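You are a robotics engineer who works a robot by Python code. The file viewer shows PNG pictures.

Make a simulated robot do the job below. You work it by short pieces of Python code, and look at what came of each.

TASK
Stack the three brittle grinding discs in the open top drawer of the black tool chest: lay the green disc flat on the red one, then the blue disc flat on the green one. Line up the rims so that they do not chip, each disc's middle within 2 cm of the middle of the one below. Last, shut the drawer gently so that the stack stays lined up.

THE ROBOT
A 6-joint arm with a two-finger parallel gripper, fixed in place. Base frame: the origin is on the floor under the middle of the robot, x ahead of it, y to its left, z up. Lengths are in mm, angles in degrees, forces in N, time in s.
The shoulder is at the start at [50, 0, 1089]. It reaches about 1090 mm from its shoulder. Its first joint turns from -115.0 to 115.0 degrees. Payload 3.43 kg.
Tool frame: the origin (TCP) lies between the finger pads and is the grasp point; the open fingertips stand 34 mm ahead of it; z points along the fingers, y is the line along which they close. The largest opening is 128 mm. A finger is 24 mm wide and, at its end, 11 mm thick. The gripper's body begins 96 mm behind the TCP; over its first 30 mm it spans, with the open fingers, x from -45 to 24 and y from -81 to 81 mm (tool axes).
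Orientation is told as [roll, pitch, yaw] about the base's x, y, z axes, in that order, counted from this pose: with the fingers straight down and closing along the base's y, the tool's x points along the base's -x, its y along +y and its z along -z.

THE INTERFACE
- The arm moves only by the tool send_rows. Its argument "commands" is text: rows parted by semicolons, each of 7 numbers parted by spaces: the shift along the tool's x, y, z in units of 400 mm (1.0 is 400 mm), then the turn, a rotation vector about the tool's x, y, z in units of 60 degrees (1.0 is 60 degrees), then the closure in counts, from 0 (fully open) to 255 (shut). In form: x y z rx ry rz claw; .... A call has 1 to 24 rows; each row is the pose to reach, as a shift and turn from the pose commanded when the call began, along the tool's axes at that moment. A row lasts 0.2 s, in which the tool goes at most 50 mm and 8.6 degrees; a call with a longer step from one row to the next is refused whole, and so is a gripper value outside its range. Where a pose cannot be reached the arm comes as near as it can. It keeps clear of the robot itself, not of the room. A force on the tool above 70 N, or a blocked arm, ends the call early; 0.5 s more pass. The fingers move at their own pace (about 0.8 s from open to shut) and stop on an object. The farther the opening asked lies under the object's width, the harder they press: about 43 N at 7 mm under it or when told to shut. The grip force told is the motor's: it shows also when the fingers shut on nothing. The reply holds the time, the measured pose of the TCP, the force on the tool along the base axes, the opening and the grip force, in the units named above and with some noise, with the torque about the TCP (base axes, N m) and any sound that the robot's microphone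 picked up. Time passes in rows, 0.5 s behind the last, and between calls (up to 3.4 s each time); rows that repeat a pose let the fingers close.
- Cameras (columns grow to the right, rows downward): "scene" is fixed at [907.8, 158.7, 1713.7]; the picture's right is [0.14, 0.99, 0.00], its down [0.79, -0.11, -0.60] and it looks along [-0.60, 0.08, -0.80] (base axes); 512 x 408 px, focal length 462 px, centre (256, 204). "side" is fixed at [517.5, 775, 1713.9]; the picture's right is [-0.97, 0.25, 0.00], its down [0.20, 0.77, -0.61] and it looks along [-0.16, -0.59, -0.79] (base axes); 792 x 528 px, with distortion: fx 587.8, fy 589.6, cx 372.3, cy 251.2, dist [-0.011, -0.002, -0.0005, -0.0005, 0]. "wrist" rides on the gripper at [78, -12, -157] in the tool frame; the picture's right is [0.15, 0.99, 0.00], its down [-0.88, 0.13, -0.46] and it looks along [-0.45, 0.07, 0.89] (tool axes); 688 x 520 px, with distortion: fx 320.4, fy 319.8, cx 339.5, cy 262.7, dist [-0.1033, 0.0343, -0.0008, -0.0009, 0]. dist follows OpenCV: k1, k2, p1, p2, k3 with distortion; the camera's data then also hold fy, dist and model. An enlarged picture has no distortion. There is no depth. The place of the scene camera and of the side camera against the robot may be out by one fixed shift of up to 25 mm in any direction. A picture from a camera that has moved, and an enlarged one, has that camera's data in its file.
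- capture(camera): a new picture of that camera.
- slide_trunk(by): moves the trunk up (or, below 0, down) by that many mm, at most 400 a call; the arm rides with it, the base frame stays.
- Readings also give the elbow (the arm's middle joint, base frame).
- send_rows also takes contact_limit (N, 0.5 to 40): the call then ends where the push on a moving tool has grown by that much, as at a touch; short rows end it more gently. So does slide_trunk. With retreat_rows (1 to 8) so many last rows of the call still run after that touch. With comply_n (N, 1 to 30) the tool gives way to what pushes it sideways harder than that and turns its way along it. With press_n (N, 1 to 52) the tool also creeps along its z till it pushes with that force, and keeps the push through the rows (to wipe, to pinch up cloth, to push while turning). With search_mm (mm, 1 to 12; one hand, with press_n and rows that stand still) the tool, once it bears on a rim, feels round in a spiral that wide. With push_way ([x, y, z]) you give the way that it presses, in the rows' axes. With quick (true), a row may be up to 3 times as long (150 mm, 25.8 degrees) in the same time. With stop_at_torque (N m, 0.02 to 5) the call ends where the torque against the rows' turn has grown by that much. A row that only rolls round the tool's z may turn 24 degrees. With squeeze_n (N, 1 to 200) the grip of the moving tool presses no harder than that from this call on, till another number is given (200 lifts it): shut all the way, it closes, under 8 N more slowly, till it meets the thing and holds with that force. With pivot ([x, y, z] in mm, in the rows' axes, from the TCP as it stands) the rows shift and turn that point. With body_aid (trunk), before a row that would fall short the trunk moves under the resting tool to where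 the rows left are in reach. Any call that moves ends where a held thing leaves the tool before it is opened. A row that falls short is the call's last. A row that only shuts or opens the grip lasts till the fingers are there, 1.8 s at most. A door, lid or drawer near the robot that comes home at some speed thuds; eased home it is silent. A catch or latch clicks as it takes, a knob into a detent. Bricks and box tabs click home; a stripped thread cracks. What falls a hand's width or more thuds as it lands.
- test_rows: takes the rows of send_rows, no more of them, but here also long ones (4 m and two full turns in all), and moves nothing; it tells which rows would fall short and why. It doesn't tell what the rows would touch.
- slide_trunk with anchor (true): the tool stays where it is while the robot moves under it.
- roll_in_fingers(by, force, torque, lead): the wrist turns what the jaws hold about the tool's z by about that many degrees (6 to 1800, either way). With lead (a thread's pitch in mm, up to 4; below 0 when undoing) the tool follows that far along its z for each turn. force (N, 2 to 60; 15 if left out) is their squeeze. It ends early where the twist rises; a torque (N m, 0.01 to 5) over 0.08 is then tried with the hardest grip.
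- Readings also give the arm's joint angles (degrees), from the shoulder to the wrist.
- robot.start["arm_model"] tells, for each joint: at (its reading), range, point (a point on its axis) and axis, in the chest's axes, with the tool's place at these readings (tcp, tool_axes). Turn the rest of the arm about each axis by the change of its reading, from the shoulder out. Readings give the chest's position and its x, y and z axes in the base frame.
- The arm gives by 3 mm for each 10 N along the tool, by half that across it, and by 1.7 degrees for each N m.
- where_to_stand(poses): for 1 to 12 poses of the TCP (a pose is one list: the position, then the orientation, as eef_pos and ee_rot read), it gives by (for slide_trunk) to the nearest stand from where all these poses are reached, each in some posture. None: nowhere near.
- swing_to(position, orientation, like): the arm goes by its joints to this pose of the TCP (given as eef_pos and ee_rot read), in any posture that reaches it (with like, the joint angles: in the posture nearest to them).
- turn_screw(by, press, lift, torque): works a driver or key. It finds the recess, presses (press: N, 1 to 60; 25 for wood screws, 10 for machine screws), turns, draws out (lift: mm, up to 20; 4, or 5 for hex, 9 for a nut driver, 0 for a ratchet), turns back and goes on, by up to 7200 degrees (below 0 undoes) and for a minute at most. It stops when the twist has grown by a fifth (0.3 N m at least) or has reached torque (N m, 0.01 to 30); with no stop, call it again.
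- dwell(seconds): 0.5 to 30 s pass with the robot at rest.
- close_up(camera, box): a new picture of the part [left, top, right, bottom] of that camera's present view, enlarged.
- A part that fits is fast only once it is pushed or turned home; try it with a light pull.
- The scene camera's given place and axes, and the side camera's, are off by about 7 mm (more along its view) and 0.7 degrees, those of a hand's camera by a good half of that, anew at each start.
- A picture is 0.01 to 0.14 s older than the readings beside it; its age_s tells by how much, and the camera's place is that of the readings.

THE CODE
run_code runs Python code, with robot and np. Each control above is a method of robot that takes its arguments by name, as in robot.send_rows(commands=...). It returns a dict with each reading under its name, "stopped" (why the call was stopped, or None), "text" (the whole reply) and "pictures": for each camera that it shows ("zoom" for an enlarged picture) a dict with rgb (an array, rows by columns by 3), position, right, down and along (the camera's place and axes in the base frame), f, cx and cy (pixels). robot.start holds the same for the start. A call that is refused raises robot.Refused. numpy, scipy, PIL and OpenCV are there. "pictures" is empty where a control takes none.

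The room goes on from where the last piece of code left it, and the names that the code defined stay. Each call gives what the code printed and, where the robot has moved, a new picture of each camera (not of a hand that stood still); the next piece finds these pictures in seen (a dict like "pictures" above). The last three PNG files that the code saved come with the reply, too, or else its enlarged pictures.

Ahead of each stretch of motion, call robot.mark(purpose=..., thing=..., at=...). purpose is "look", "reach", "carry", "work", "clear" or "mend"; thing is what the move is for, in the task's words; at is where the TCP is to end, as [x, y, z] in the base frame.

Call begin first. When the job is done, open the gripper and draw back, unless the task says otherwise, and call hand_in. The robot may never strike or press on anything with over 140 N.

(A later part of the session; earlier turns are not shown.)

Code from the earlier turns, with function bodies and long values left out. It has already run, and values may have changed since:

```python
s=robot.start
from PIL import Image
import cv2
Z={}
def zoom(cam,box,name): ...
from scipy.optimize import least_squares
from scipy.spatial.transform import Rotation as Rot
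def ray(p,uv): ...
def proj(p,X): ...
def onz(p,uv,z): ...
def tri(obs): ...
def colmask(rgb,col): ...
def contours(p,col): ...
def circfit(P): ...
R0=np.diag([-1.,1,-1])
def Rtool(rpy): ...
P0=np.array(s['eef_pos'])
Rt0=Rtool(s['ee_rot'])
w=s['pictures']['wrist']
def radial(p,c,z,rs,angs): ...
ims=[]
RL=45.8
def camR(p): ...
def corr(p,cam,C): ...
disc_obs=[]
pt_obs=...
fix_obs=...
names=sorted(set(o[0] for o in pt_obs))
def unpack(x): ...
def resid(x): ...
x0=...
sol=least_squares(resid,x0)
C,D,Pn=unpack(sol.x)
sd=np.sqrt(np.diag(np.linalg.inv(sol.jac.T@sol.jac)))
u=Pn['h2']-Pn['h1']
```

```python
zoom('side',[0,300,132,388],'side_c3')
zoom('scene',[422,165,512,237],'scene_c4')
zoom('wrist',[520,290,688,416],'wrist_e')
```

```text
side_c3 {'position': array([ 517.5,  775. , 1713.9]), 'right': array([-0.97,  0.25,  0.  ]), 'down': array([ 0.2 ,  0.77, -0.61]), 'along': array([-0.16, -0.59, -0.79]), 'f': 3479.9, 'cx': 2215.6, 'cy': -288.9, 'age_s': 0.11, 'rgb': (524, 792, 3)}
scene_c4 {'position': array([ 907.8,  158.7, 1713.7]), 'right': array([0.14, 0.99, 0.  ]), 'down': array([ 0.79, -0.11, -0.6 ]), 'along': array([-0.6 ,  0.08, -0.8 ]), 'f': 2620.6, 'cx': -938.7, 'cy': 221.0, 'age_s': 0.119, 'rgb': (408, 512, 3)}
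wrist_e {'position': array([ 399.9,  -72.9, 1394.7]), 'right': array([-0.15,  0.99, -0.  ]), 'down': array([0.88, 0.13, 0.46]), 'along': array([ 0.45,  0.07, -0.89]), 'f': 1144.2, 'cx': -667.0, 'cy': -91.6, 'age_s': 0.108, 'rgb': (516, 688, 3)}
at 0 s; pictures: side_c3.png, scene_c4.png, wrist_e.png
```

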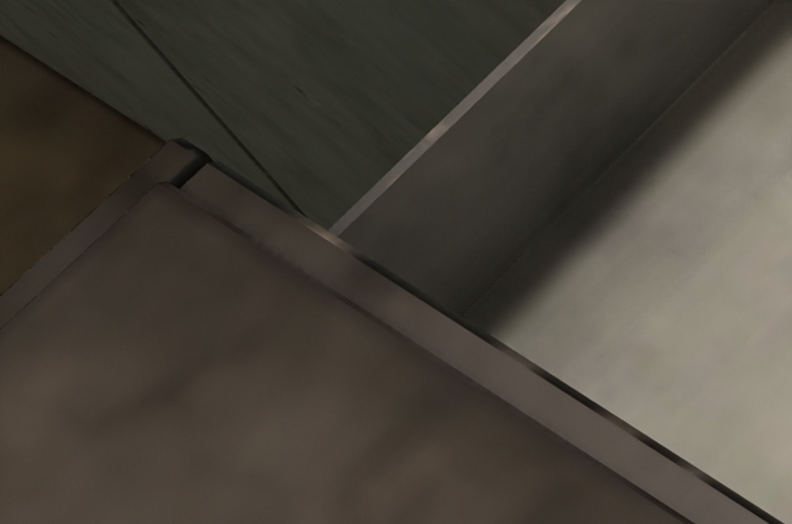

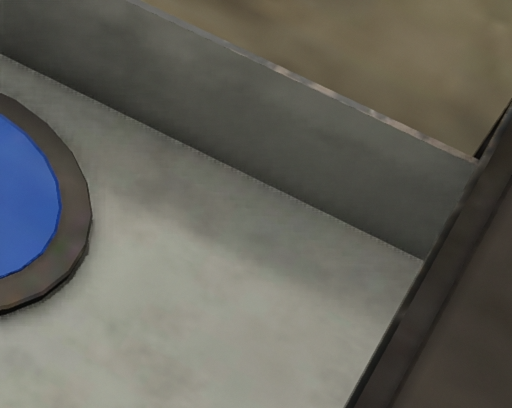

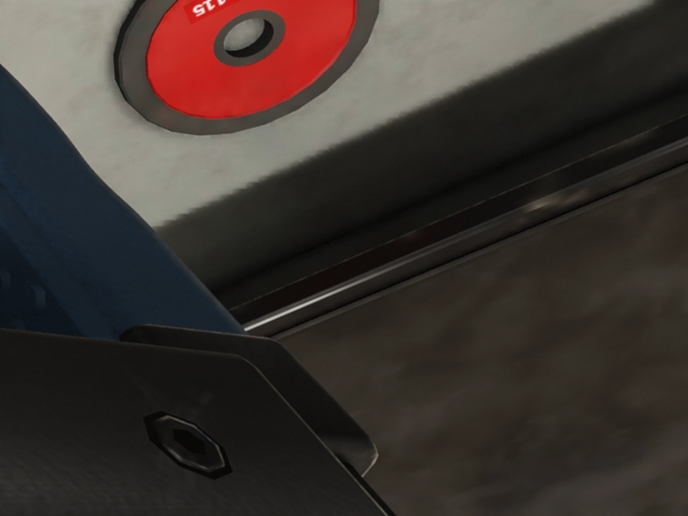

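```python
th=np.radians(44.9); nA=np.array([np.cos(th),np.sin(th),0]); nB=np.array([-np.sin(th),np.cos(th),0])
def ab(X): X=np.atleast_2d(X); return np.stack([X@nA,X@nB,X[:,2]],1)
def xyz(a,b,z): return a*nA+b*nB+np.array([0,0,z])
for k,v in {**D,**Pn}.items(): print(k,ab(v)[0])
for z in (1010,1020,1030,1040):
    print(z,ab(onz(corr(Z['side_c3'],'side',C),[(212,162),(780,522)],z))[:,:2].ravel(),ab(onz(corr(Z['scene_c4'],'scene',C),[(478,161),(344,406)],z))[:,:2].ravel(),ab(onz(corr(Z['wrist_e'],'wrist',C),[(247,327),(686,131)],z))[:,:2].ravel())
print('floor edge', [ (z,ab(onz(corr(Z['scene_c4'],'scene',C),[(0,54),(423,260)],z))[:,:2].ravel()) for z in (935,940,945)])
print('wall top', ab(onz(corr(Z['scene_c4'],'scene',C),[(130,0),(474,164)],993)), ab(onz(corr(Z['side_c3'],'side',C),[(580,0),(339,236)],993)))
G,Rd,B=D['g'],D['r'],D['b']
print(robot.where_to_stand(poses=[[G[0],G[1],975,0,0,25],[Rd[0],Rd[1],980,0,0,25],[B[0],B[1],975,0,0,-20],[Rd[0],Rd[1],990,0,0,0],[*xyz(390,-92,1010),0,0,45],[*xyz(800,-92,1010),0,0,45]]))
```

```text
g [ 552.62 -245.97  946.57]
r [ 723.56 -163.61  946.57]
b [646.69 125.27 946.57]
h1 [ 429.79 -378.23  996.67]
h2 [429.78 193.4  997.04]
i1 [ 473.93 -389.65  991.98]
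i2 [473.73 204.91 993.62]
l1 [ 426.19 -378.16  996.61]
l2 [426.33 193.51 997.4 ]
p1 [ 460.71 -403.2  1001.31]
p2 [ 459.46  217.9  1004.01]
1010 [ 799.27 -416.31  798.54 -242.22] [799.33 189.25 799.53  65.08] [ 813.68 -235.98  808.26  -55.29]
1020 [ 800.94 -407.69  800.23 -236.13] [798.72 178.81 798.91  56.41] [ 798.41 -238.52  793.13  -62.59]
1030 [ 802.61 -399.07  801.91 -230.04] [798.1  168.37 798.29  47.75] [ 783.13 -241.06  777.99  -69.9 ]
1040 [ 804.28 -390.45  803.59 -223.95] [797.49 157.94 797.67  39.08] [ 767.86 -243.6   762.86  -77.2 ]
floor edge [(935, array([637.17, 209.74, 803.8 , 209.51])), (940, array([637.94, 204.9 , 803.49, 204.66])), (945, array([638.7 , 200.05, 803.18, 199.82]))]
wall top [[672.87 206.13 993.  ]
 [799.73 204.84 993.  ]] [[ 721.23 -390.68  993.  ]
 [ 795.08 -390.2   993.  ]]
{'stopped': None, 'text': 'by: 0.0', 'by': 0.0, 'pictures': {}}
at 0 s; pictures: scene, wrist, side
```

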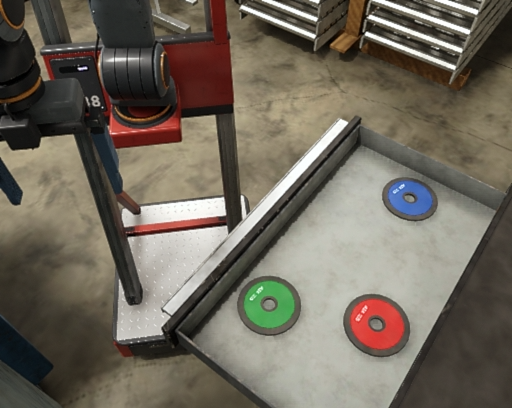

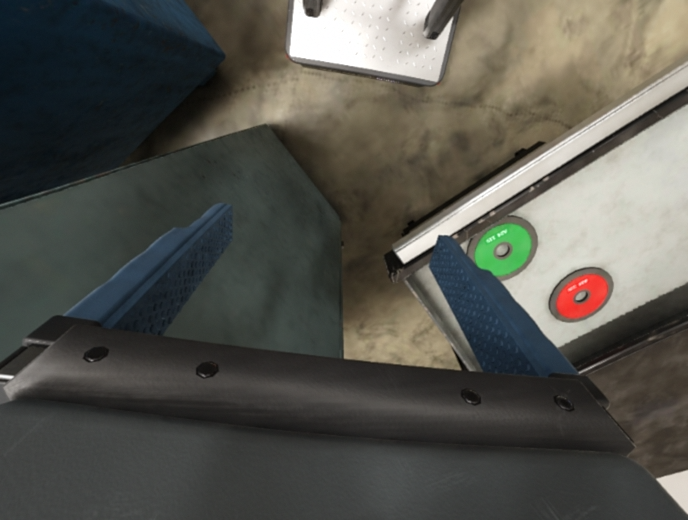

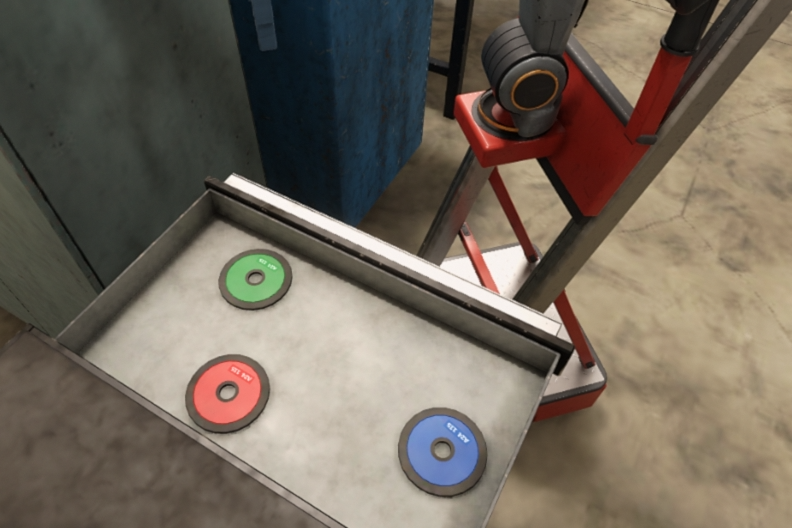

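```python
st={'P':np.array([476.6,-60.6,1237.0]),'R':Rtool([0,0,0]),'claw':0}
def rows_text(poses,claws):
    out=[]
    for (P,R),c in zip(poses,claws):
        d=st['R'].T@(P-st['P'])/400; rv=np.degrees(Rot.from_matrix(st['R'].T@R).as_rotvec())/60
        out.append(' '.join(f'{v:.5f}' for v in (*d,*rv))+f' {int(round(c))}')
    return '; '.join(out)
def bez(pts,n=400):
    pts=np.array(pts,float); t=np.linspace(0,1,n)[:,None,None]; q=np.repeat(pts[None],n,0)
    while q.shape[1]>1: q=q[:,:-1]*(1-t)+q[:,1:]*t
    return q[:,0]
def path(ctrl,R1=None,vmax=40,n=None,rot=(0,1)):
    cur=bez([st['P']]+list(ctrl)); L=np.r_[0,np.cumsum(np.linalg.norm(np.diff(cur,axis=0),axis=1))]
    R1=st['R'] if R1 is None else R1
    rv=Rot.from_matrix(st['R'].T@R1).as_rotvec()
    if n is None: n=int(max(2,np.ceil(L[-1]*1.5/vmax),np.ceil(np.degrees(np.linalg.norm(rv))*1.5/7/(rot[1]-rot[0]))))
    t=np.arange(1,n+1)/n; sfr=t*t*(3-2*t); poses=[]
    for f in sfr:
        P=np.array([np.interp(f*L[-1],L,cur[:,k]) for k in range(3)]); g=np.clip((f-rot[0])/(rot[1]-rot[0]),0,1)
        poses.append((P,st['R']@Rot.from_rotvec(rv*g).as_matrix()))
    return poses
def brief(r):
    print({k:r.get(k) for k in('time','eef_pos','ee_rot','contact_force','wrist_torque','opening','gripper_force','stopped')})
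def send(poses,claw=None,full=False,**kw):
    global last
    claws=[st['claw']]*len(poses) if claw is None else ([claw]*len(poses) if np.isscalar(claw) else claw)
    r=robot.send_rows(commands=rows_text(poses,claws),**kw); last=r
    if r['stopped']: st['P']=np.array(r['eef_pos']); st['R']=Rtool(r['ee_rot'])
    else: st['P'],st['R']=poses[-1][0].copy(),poses[-1][1].copy()
    st['claw']=claws[-1]
    print(r['text']) if full else brief(r)
    return r
T=np.array([G[0],G[1],1015.])
ps=path([[520,90,1225],[G[0],G[1],1190],T],Rtool([0,0,30]),vmax=42,rot=(0.05,0.85))
print(len(ps)); print(ab(np.array([p for p,_ in ps])))
print(robot.test_rows(commands=rows_text(ps,[0]*len(ps)))['text'])
robot.mark(purpose='reach',thing='green disc',at=[float(G[0]),float(G[1]),975.0])
r=send(ps,full=True)
```

```text
15
[[ 299.42 -376.79 1236.59]
 [ 312.38 -369.65 1235.32]
 [ 332.41 -358.72 1232.98]
 [ 358.22 -344.81 1229.12]
 [ 388.41 -328.8  1222.97]
 [ 421.37 -311.59 1213.42]
 [ 455.13 -294.26 1199.01]
 [ 487.01 -278.16 1178.31]
 [ 513.78 -264.86 1150.95]
 [ 532.89 -255.49 1119.09]
 [ 544.28 -249.97 1086.81]
 [ 549.9  -247.26 1057.92]
 [ 552.06 -246.23 1035.11]
 [ 552.58 -245.98 1020.28]
 [ 552.62 -245.97 1015.  ]]
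every row is in reach
time: 3.5
eef_pos: [565.7, 216.3, 1014.9]
ee_rot: [0.1, -0.1, 30.2]
contact_force: [-0.2, -0.4, 0.2]
wrist_torque: [-0.04, 0.02, -0.02]
opening: 128.1
gripper_force: 0.1
joint angles: [-22.8, 20.8, 0.0, 103.3, 0.0, 55.8, -7.3]
elbow: [224.4, 71.4, 1466.9]
joints allow a turn about the tool's z of: [180.0, -160.0]
trunk travel left (down, up): [-604.0, 186.0]
chest position: [49.7, -0.3, 1089.1]
chest axes: [[1.0, 0.0, 0.0], [0.0, 1.0, -0.0001], [0.0, 0.0001, 1.0]]
at 4 s; pictures: scene, wrist, side
```

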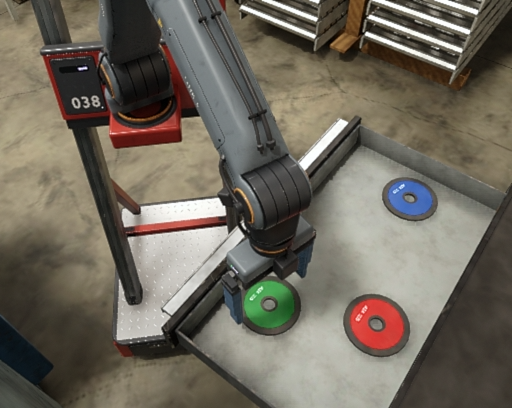

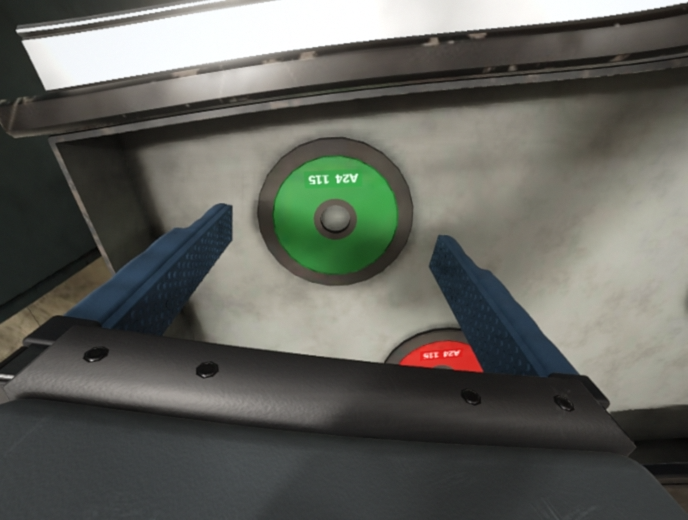

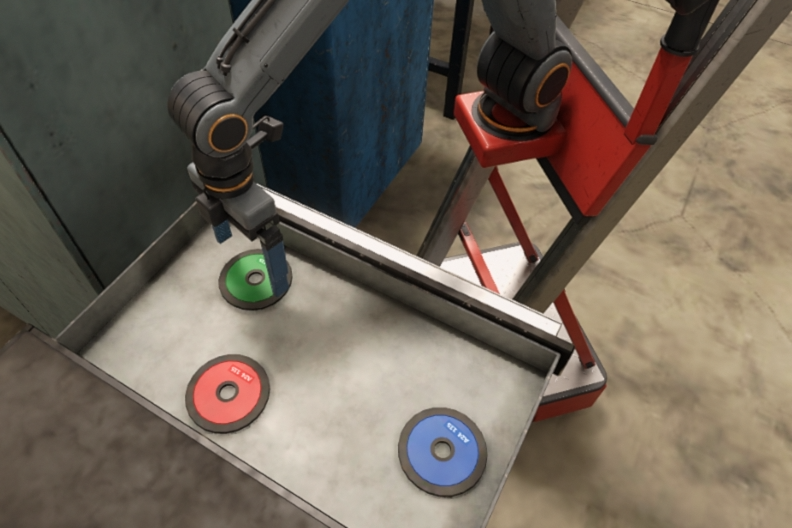

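```python
def zoom(cam,box,name):
    r=robot.close_up(camera=cam,box=box)
    p=r['pictures']['zoom']; Z[name]=p
    Image.fromarray(p['rgb']).save(name+'.png'); return p
def fitdisc(p,cam,col,z0=947,zfix=None):
    q=corr(p,cam,C); o,i=contours(p,col)
    h,w_=p['rgb'].shape[:2]; o=o[(o[:,0]>1)&(o[:,1]>1)&(o[:,0]<w_-2)&(o[:,1]<h-2)]
    P=onz(q,o,z0); c,e=circfit(P)
    ok=abs(np.linalg.norm(P[:,:2]-c[:2],axis=1)-c[2])<0.7
    z=q['position'][2]-(q['position'][2]-z0)*RL/c[2] if zfix is None else zfix
    c,e=circfit(onz(q,o[ok],z))
    return np.r_[c[:2],z],round(c[2],2),round(e,2),round(ok.mean(),2)
p=zoom('wrist',[220,125,450,299],'w1')
print(fitdisc(p,'wrist','g'),fitdisc(p,'wrist','g',zfix=946.6))
print(fitdisc(seen['wrist'],'wrist','g'))
p=zoom('scene',[210,245,330,341],'s1')
p=zoom('side',[185,215,335,315],'s2')
Pm=np.array(last['eef_pos']);Rm=Rtool(last['ee_rot'])
for n,cam in(('s1','scene'),('s2','side')):
    im=Z[n]['rgb'].copy()
    for uv in proj(corr(Z[n],cam,C),Pm+np.array([[sx*12,sy*yy,34] for sx in(-1,1) for sy in(-1,1) for yy in(64,75)])@Rm.T): cv2.circle(im,tuple(int(round(v)) for v in uv),2,(255,255,0),-1)
    Image.fromarray(im).save(n+'.png')
```

```text
(array([564.37, 217.45, 945.16]), np.float64(45.8), np.float64(0.1), np.float64(1.0)) (array([563.97, 217.14, 946.6 ]), np.float64(45.5), np.float64(0.1), np.float64(1.0))
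(array([564.23, 217.16, 944.96]), np.float64(45.81), np.float64(0.2), np.float64(0.97))
at 4 s; pictures: w1.png, s1.png, s2.png
```

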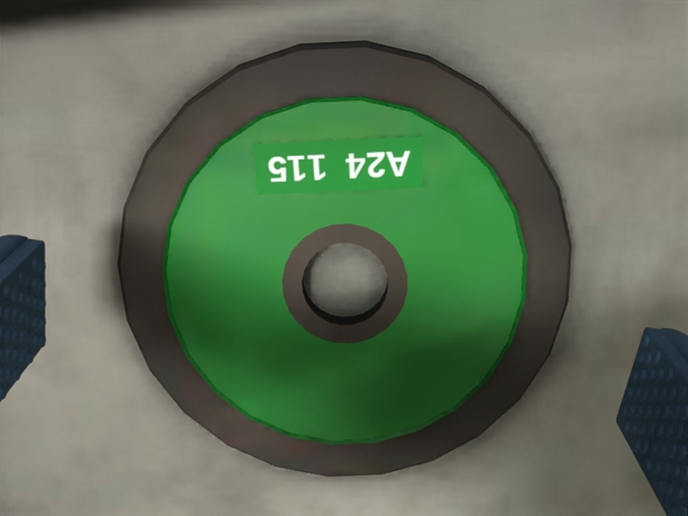

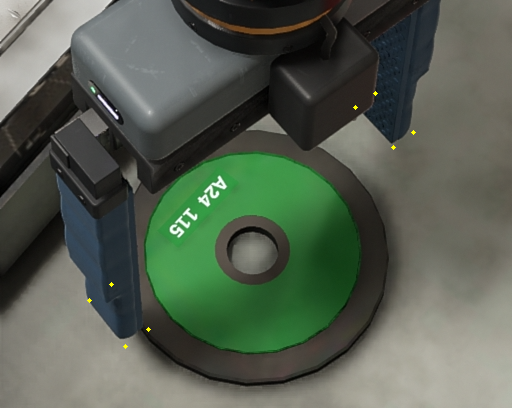

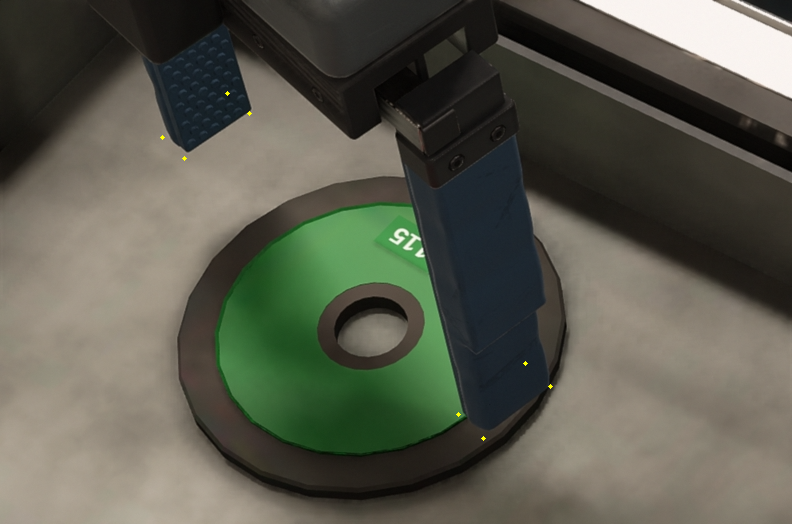

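```python
G=np.array([564.0,216.9,945.5])
zs=[1008,998,989,983,979.5,977.5,976.3,975.3,974.5,973.7,972.9,972.1,971.3,970.5,969.7]
ps=[(np.array([G[0],G[1],z]),Rtool([0,0,30])) for z in zs]
robot.mark(purpose='reach',thing='green disc',at=[float(G[0]),float(G[1]),974.0])
r=send(ps,contact_limit=3,full=True)
```

```text
time: 7.0
eef_pos: [563.4, 217.6, 973.7]
ee_rot: [0.1, 0.0, 30.2]
contact_force: [-0.3, 0.4, 0.2]
wrist_torque: [-0.03, 0.0, 0.01]
opening: 128.1
gripper_force: 0.1
joint angles: [-22.9, 23.6, 0.0, 105.4, 0.0, 50.9, -7.2]
elbow: [238.3, 81.9, 1458.9]
joints allow a turn about the tool's z of: [180.0, -160.0]
trunk travel left (down, up): [-604.0, 186.0]
chest position: [49.7, -0.3, 1089.1]
chest axes: [[1.0, 0.0, 0.0], [0.0, 1.0, -0.0001], [0.0, 0.0001, 1.0]]
stopped in row 13: the force on the tool changed by as much as was asked; the commanded pose now lies on the row's line, as far along as the tool got
at 7 s; pictures: scene, wrist, side
```

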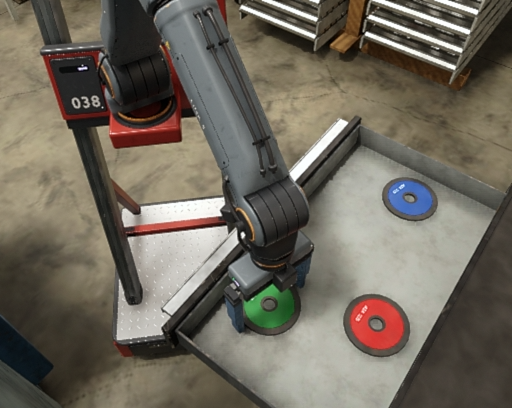

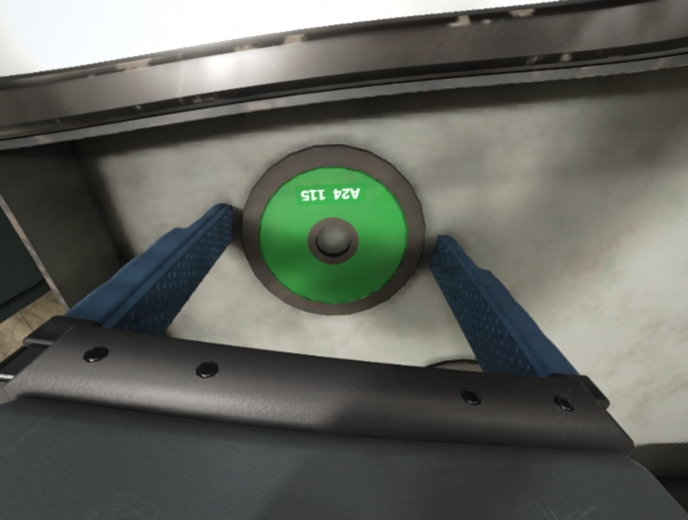

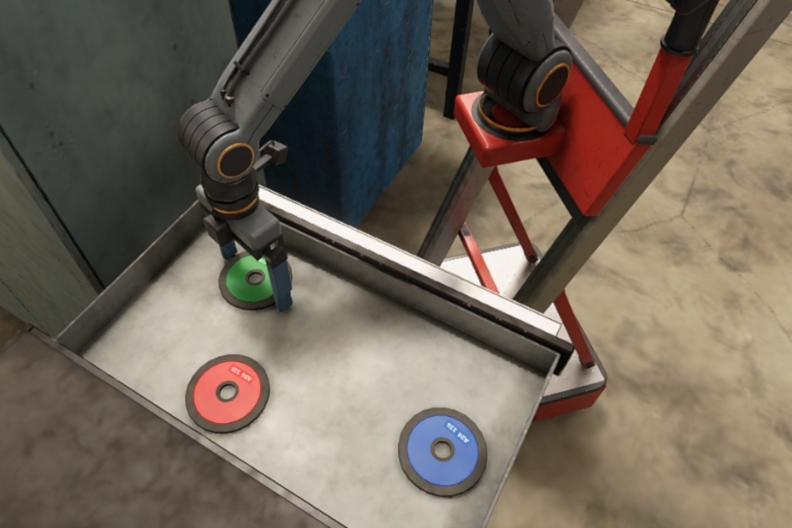

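```python
st['P']=np.array([G[0],G[1],973.7]); st['R']=Rtool([0,0,30])
print(fitdisc(seen['wrist'],'wrist','g'))
P=st['P']+[0,0,0.4]
robot.mark(purpose='reach',thing='green disc',at=[float(v) for v in P])
r=send([(P,st['R'])]*2,claw=255,squeeze_n=15,full=True)
p=zoom('wrist',[210,130,460,319],'w1')
print(fitdisc(p,'wrist','g'))
p=zoom('side',[185,225,335,325],'s2')
```

```text
(array([563.44, 216.36, 943.89]), np.float64(45.8), np.float64(0.16), np.float64(0.99))
time: 8.8
eef_pos: [563.2, 217.8, 973.9]
ee_rot: [-0.2, 0.1, 29.9]
contact_force: [-0.7, -0.7, 0.3]
wrist_torque: [-0.04, -0.08, 0.0]
opening: 113.7
gripper_force: 12.0
joint angles: [-23.0, 23.6, 0.0, 105.4, -0.3, 51.1, -6.9]
elbow: [241.0, 82.5, 1458.7]
joints allow a turn about the tool's z of: [180.0, -160.0]
trunk travel left (down, up): [-604.0, 186.0]
chest position: [49.7, -0.3, 1089.1]
chest axes: [[1.0, 0.0, 0.0], [0.0, 1.0, -0.0001], [0.0, 0.0001, 1.0]]
(array([563.84, 218.93, 944.87]), np.float64(45.8), np.float64(0.1), np.float64(1.0))
at 9 s; pictures: scene, wrist, side, w1.png, s2.png
```

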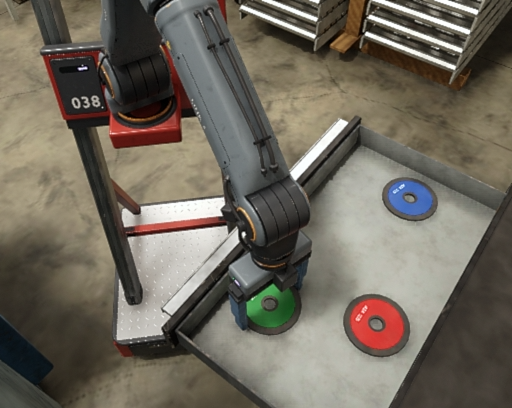

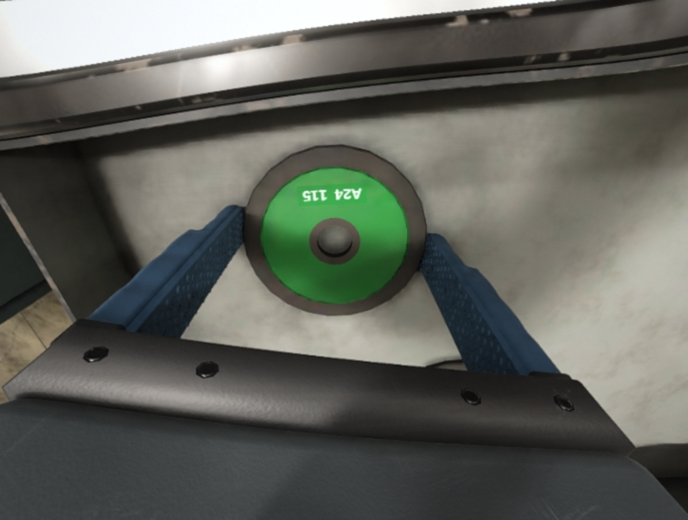

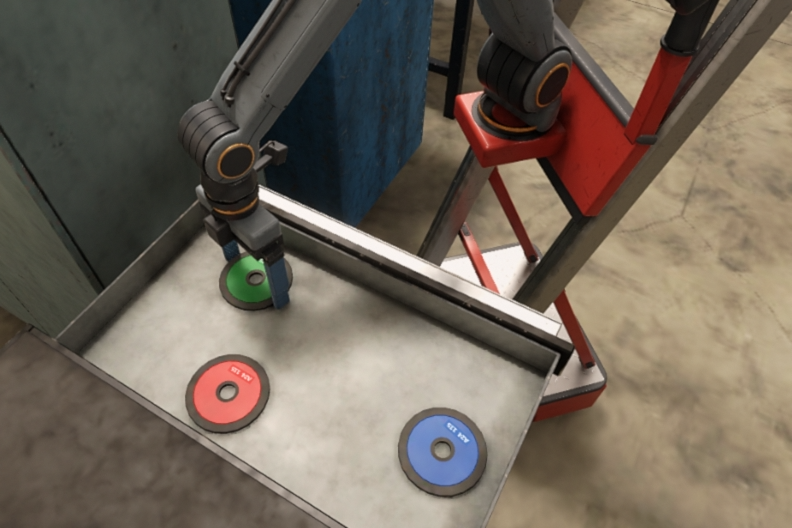

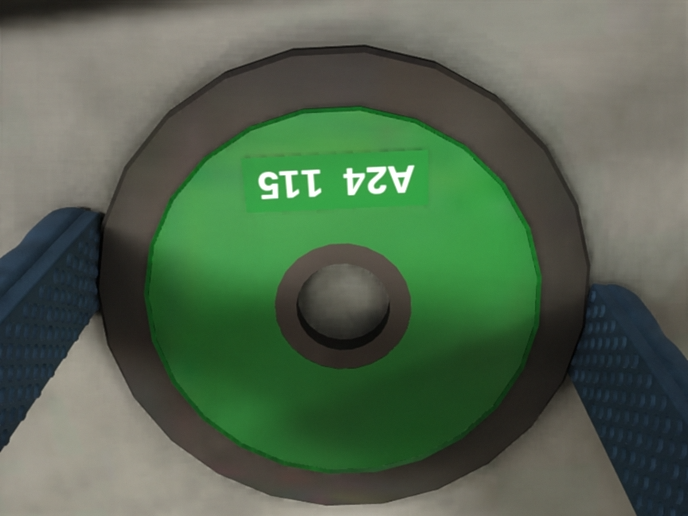

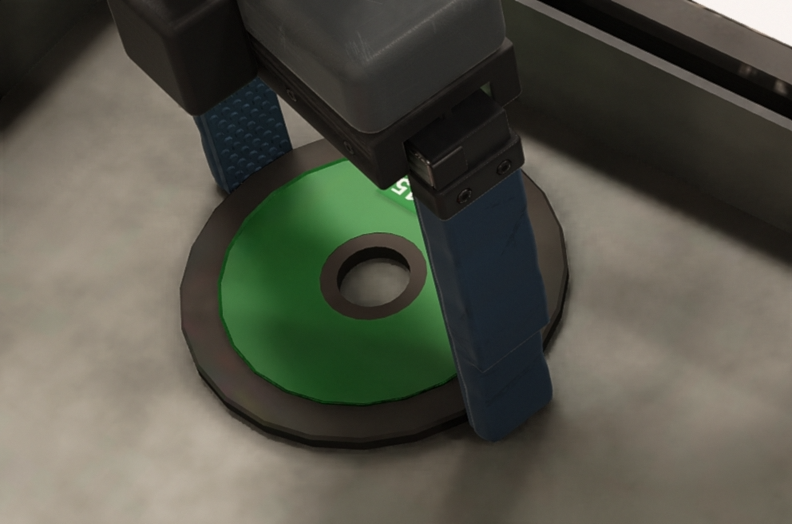

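```python
Rd=np.array([627.2,395.8,945.5])
robot.mark(purpose='carry',thing='green disc',at=[float(Rd[0]),float(Rd[1]),980.0])
ps=path([[G[0],G[1],1040],[Rd[0],Rd[1],1040],[Rd[0],Rd[1],995]],Rtool([0,0,35]),vmax=30,rot=(0.15,0.85))
print(len(ps)); 
r=send(ps,full=True)
p=zoom('wrist',[210,110,460,299],'w1')
print(fitdisc(p,'wrist','g'))
p=zoom('side',[138,326,318,446],'s2')
p=zoom('scene',[322,275,442,371],'s1')
```

```text
12
time: 11.5
eef_pos: [625.5, 398.2, 993.7]
ee_rot: [-0.1, 0.2, 35.1]
contact_force: [0.2, -0.2, -1.1]
wrist_torque: [0.02, -0.03, -0.01]
opening: 113.7
gripper_force: 12.7
joint angles: [-34.6, 40.1, 0.0, 74.4, -0.1, 65.7, -0.4]
elbow: [299.9, 172.8, 1382.9]
joints allow a turn about the tool's z of: [170.0, -170.0]
trunk travel left (down, up): [-604.0, 186.0]
chest position: [49.7, -0.3, 1089.1]
chest axes: [[1.0, 0.0, 0.0], [0.0, 1.0, -0.0001], [0.0, 0.0001, 1.0]]
(array([626.68, 397.82, 965.98]), np.float64(45.8), np.float64(0.1), np.float64(1.0))
at 12 s; pictures: scene, wrist, side, w1.png, s2.png, s1.png
```

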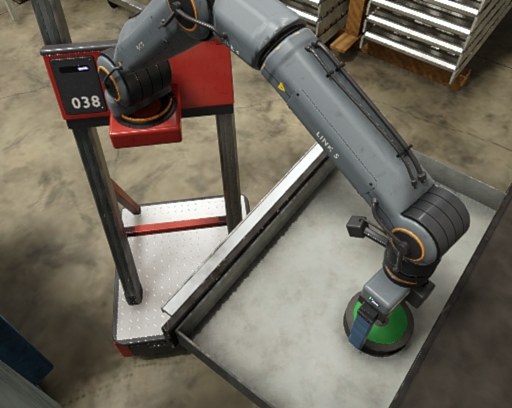

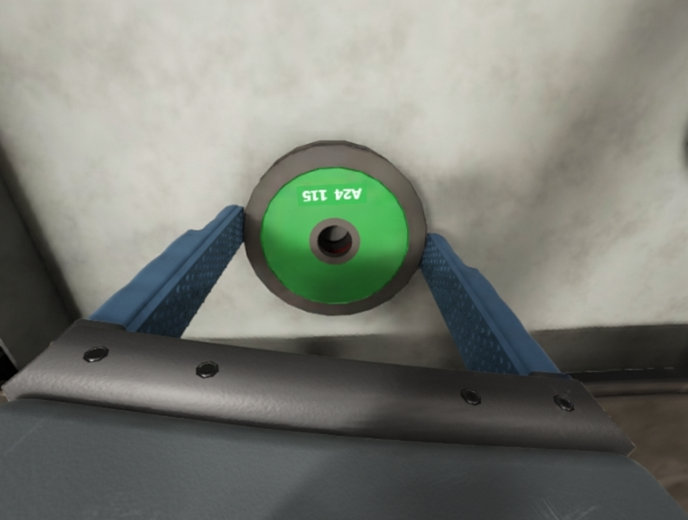

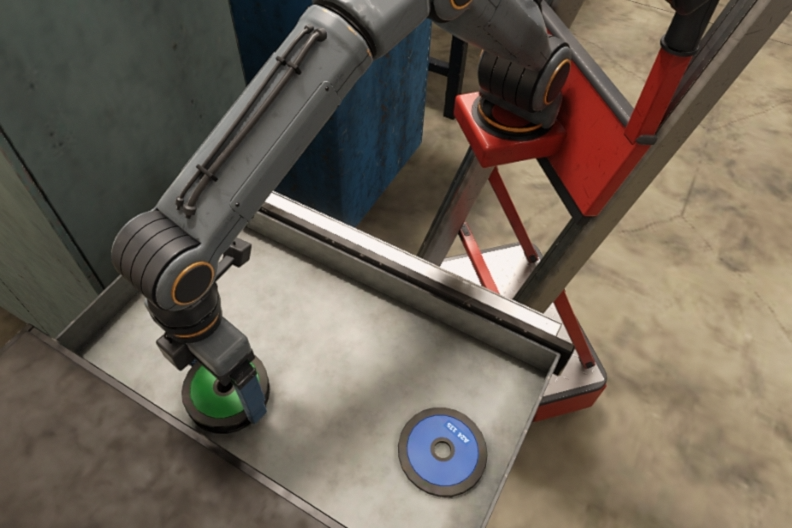

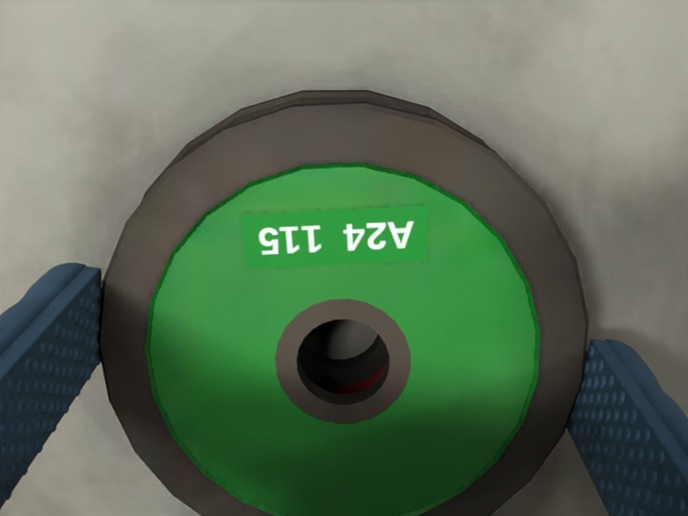

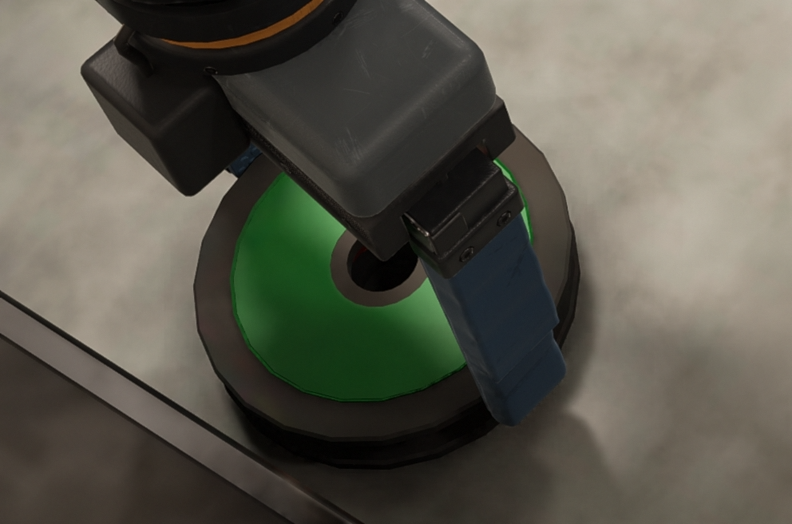

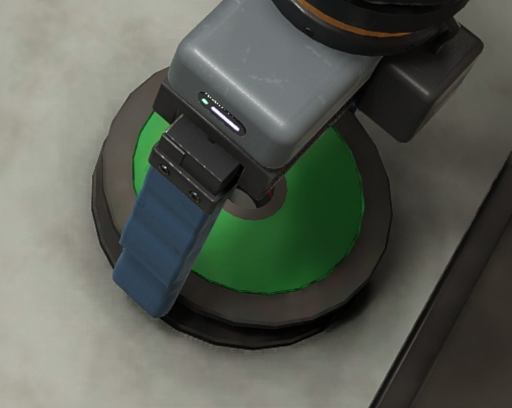

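```python
def circ(c,r,n=90):
    a=np.linspace(0,2*np.pi,n); return np.stack([c[0]+r*np.cos(a),c[1]+r*np.sin(a),np.full(n,c[2])],1)
q=corr(Z['w1'],'wrist',C); im=(255*(Z['w1']['rgb']/255.)**0.6).astype(np.uint8); im=cv2.resize(im,None,fx=2,fy=2,interpolation=cv2.INTER_CUBIC)
for rr,z in((57.3,944.5),(11.1,945.5),(15.6,945.5)):
    for uv in proj(q,circ([Rd[0],Rd[1],z],rr)): cv2.circle(im,tuple(int(round(2*v+.5)) for v in uv),1,(255,255,0),-1)
Image.fromarray(im).save('o.png')
print(fitdisc(Z['s2'],'side','g',z0=966,zfix=966.8),fitdisc(Z['side_r'],'side','r',zfix=946.6))
print(fitdisc(Z['s1'],'scene','g',z0=966,zfix=966.8),fitdisc(Z['scene_r'],'scene','r',zfix=946.6))
```

```text
(array([628.08, 395.74, 966.8 ]), np.float64(45.39), np.float64(0.12), np.float64(0.58)) (array([628.3 , 395.04, 946.6 ]), np.float64(45.86), np.float64(0.09), np.float64(1.0))
(array([627.  , 396.16, 966.8 ]), np.float64(45.45), np.float64(0.18), np.float64(0.59)) (array([627.9 , 394.75, 946.6 ]), np.float64(45.8), np.float64(0.11), np.float64(1.0))
at 12 s; pictures: o.png
```

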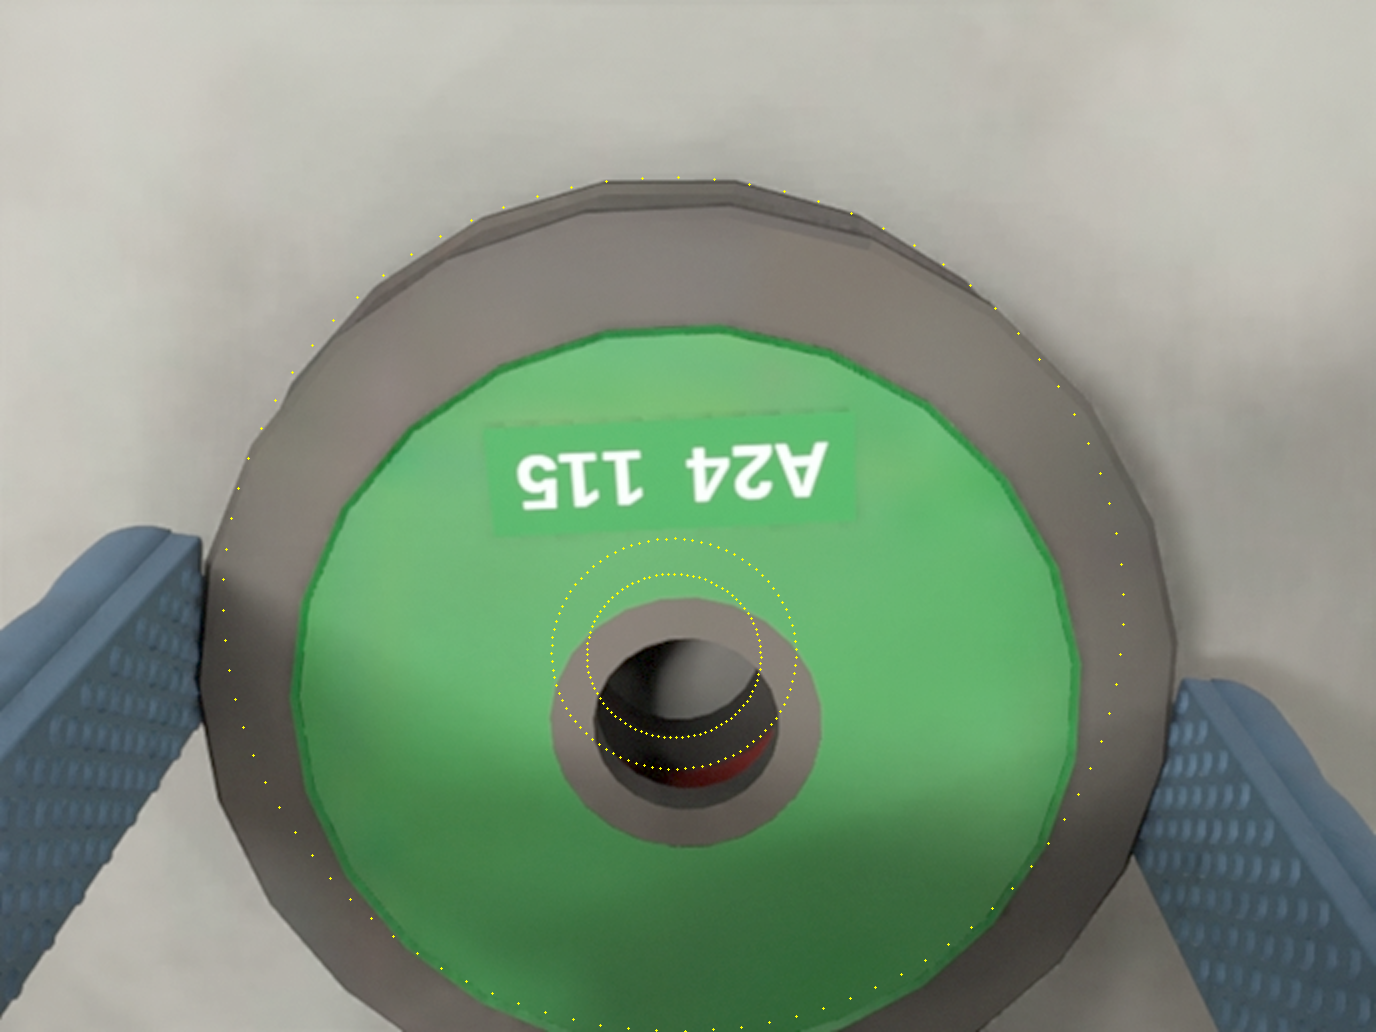

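```python
Tx,Ty=Rd[0]+0.6,Rd[1]-1.2
zs=[991,987,984.5,983,982.2,981.5,980.8,980.1,979.4,978.7,978,977.3,976.6,975.9]
ps=[(np.array([Tx,Ty,z]),Rtool([0,0,35])) for z in zs]
robot.mark(purpose='carry',thing='green disc',at=[float(Tx),float(Ty),980.0])
r=send(ps,contact_limit=2.5,full=True)
print(fitdisc(robot.capture(camera='wrist')['pictures']['wrist'],'wrist','g'))
p=zoom('side',[158,346,298,440],'s2')
```

```text
time: 13.6
eef_pos: [627.5, 393.5, 982.0]
ee_rot: [-0.1, 0.2, 35.1]
contact_force: [0.3, -0.4, -0.5]
wrist_torque: [-0.01, -0.02, -0.01]
opening: 113.7
gripper_force: 12.5
joint angles: [-34.4, 40.9, 0.0, 75.2, -0.1, 64.1, -0.6]
elbow: [301.4, 174.3, 1378.5]
joints allow a turn about the tool's z of: [170.0, -170.0]
trunk travel left (down, up): [-604.0, 186.0]
chest position: [49.7, -0.3, 1089.1]
chest axes: [[1.0, 0.0, 0.0], [0.0, 1.0, -0.0001], [0.0, 0.0001, 1.0]]
stopped in row 8: the force on the tool changed by as much as was asked; the commanded pose now lies on the row's line, as far along as the tool got
(array([627.74, 394.49, 952.09]), np.float64(45.8), np.float64(0.17), np.float64(0.99))
at 14 s; pictures: scene, wrist, side, s2.png
```

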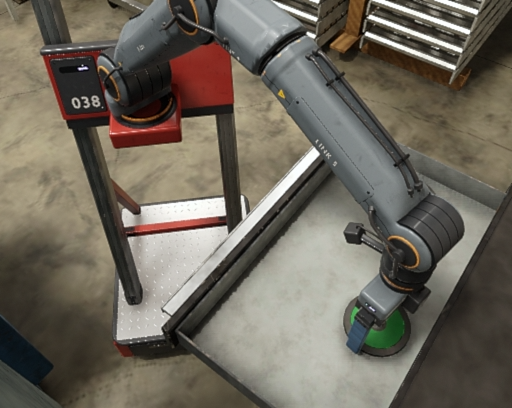

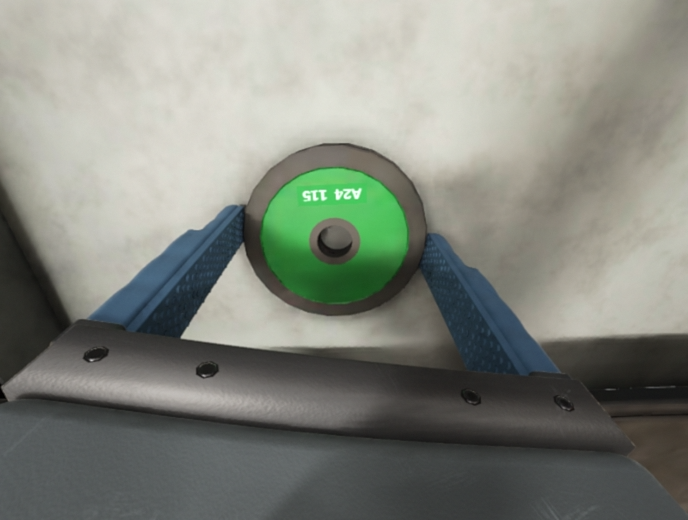

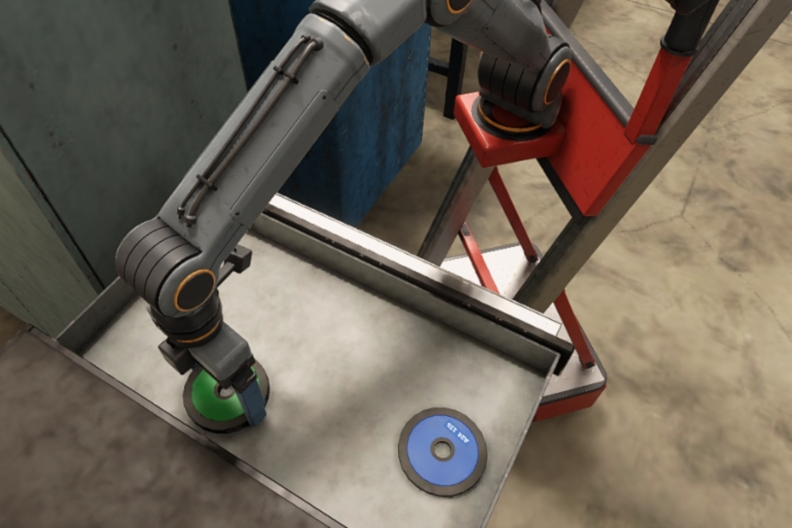

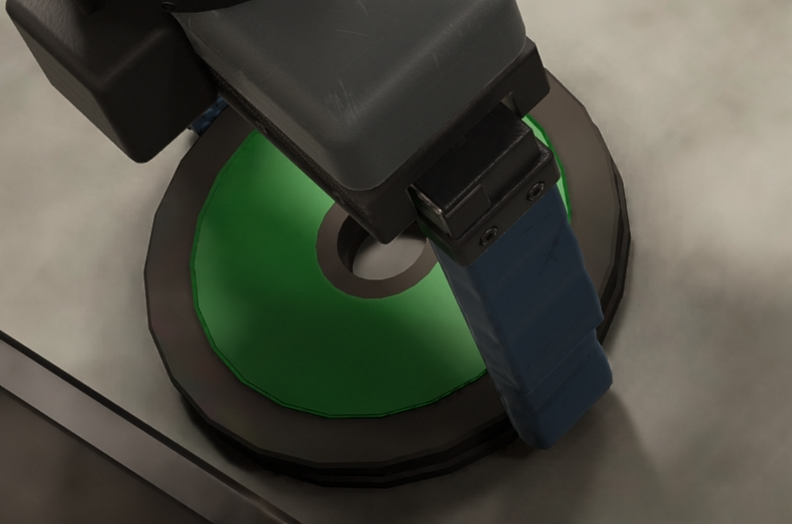

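```python
st['P']=np.array([Tx,Ty,981.8]); st['R']=Rtool([0,0,35])
robot.mark(purpose='clear',thing='green disc',at=[float(Tx),float(Ty),981.8])
r=send([(st['P'],st['R'])],claw=0)
B=np.array([368.9,546.0,945.5])
if r['opening']>126:
    robot.mark(purpose='reach',thing='blue disc',at=[float(B[0]),float(B[1]),974.0])
    ps=path([[Tx,Ty,1050],[Tx,Ty,1090],[B[0],B[1],1110],[B[0],B[1],1003]],Rtool([0,0,-20]),vmax=40,rot=(0.15,0.92))
    print(len(ps)); print(ab(np.array([p for p,_ in ps])))
    r=send(ps,full=True)
    p=zoom('wrist',[210,120,460,309],'w1')
    print(fitdisc(p,'wrist','b'))
    p=zoom('side',[158,346,298,440],'s2'); print(fitdisc(p,'side','g',zfix=953))
    p=zoom('scene',[332,289,422,361],'s1'); print(fitdisc(p,'scene','g',zfix=953))
```

```text
{'time': 14.4, 'eef_pos': [627.4, 395.4, 981.7], 'ee_rot': [-0.1, 0.2, 35.1], 'contact_force': [1.2, -0.1, -0.1], 'wrist_torque': [0.02, 0.0, -0.01], 'opening': 127.8, 'gripper_force': 0.0, 'stopped': None}
16
[[ 723.23 -163.63  986.15]
 [ 723.16 -163.35  998.42]
 [ 722.44 -160.64 1017.26]
 [ 719.48 -149.42 1038.89]
 [ 713.53 -126.85 1056.29]
 [ 705.72  -97.26 1067.6 ]
 [ 696.96  -64.07 1074.1 ]
 [ 687.78  -29.28 1076.67]
 [ 678.58    5.59 1075.65]
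 [ 669.74   39.09 1071.11]
 [ 661.67   69.67 1062.93]
 [ 654.87   95.44 1050.93]
 [ 649.96  114.03 1035.49]
 [ 647.44  123.59 1019.29]
 [ 646.76  126.17 1007.34]
 [ 646.71  126.36 1003.  ]]
time: 18.1
eef_pos: [367.6, 545.7, 1002.3]
ee_rot: [-0.1, 0.2, -19.9]
contact_force: [0.9, -0.4, 0.2]
wrist_torque: [0.02, -0.02, -0.01]
opening: 127.8
gripper_force: 0.0
joint angles: [-59.7, 30.7, 0.0, 89.7, 0.2, 59.8, 79.6]
elbow: [174.9, 213.5, 1427.8]
joints allow a turn about the tool's z of: [90.0, -250.0]
trunk travel left (down, up): [-604.0, 186.0]
chest position: [49.7, -0.3, 1089.1]
chest axes: [[1.0, 0.0, 0.0], [0.0, 1.0, -0.0001], [0.0, 0.0001, 1.0]]
(array([370.23, 545.7 , 943.94]), np.float64(45.8), np.float64(0.11), np.float64(1.0))
(array([628.6 , 394.09, 953.  ]), np.float64(45.77), np.float64(0.1), np.float64(1.0))
(array([627.95, 394.27, 953.  ]), np.float64(45.77), np.float64(0.12), np.float64(1.0))
at 18 s; pictures: scene, wrist, side, w1.png, s2.png, s1.png
```

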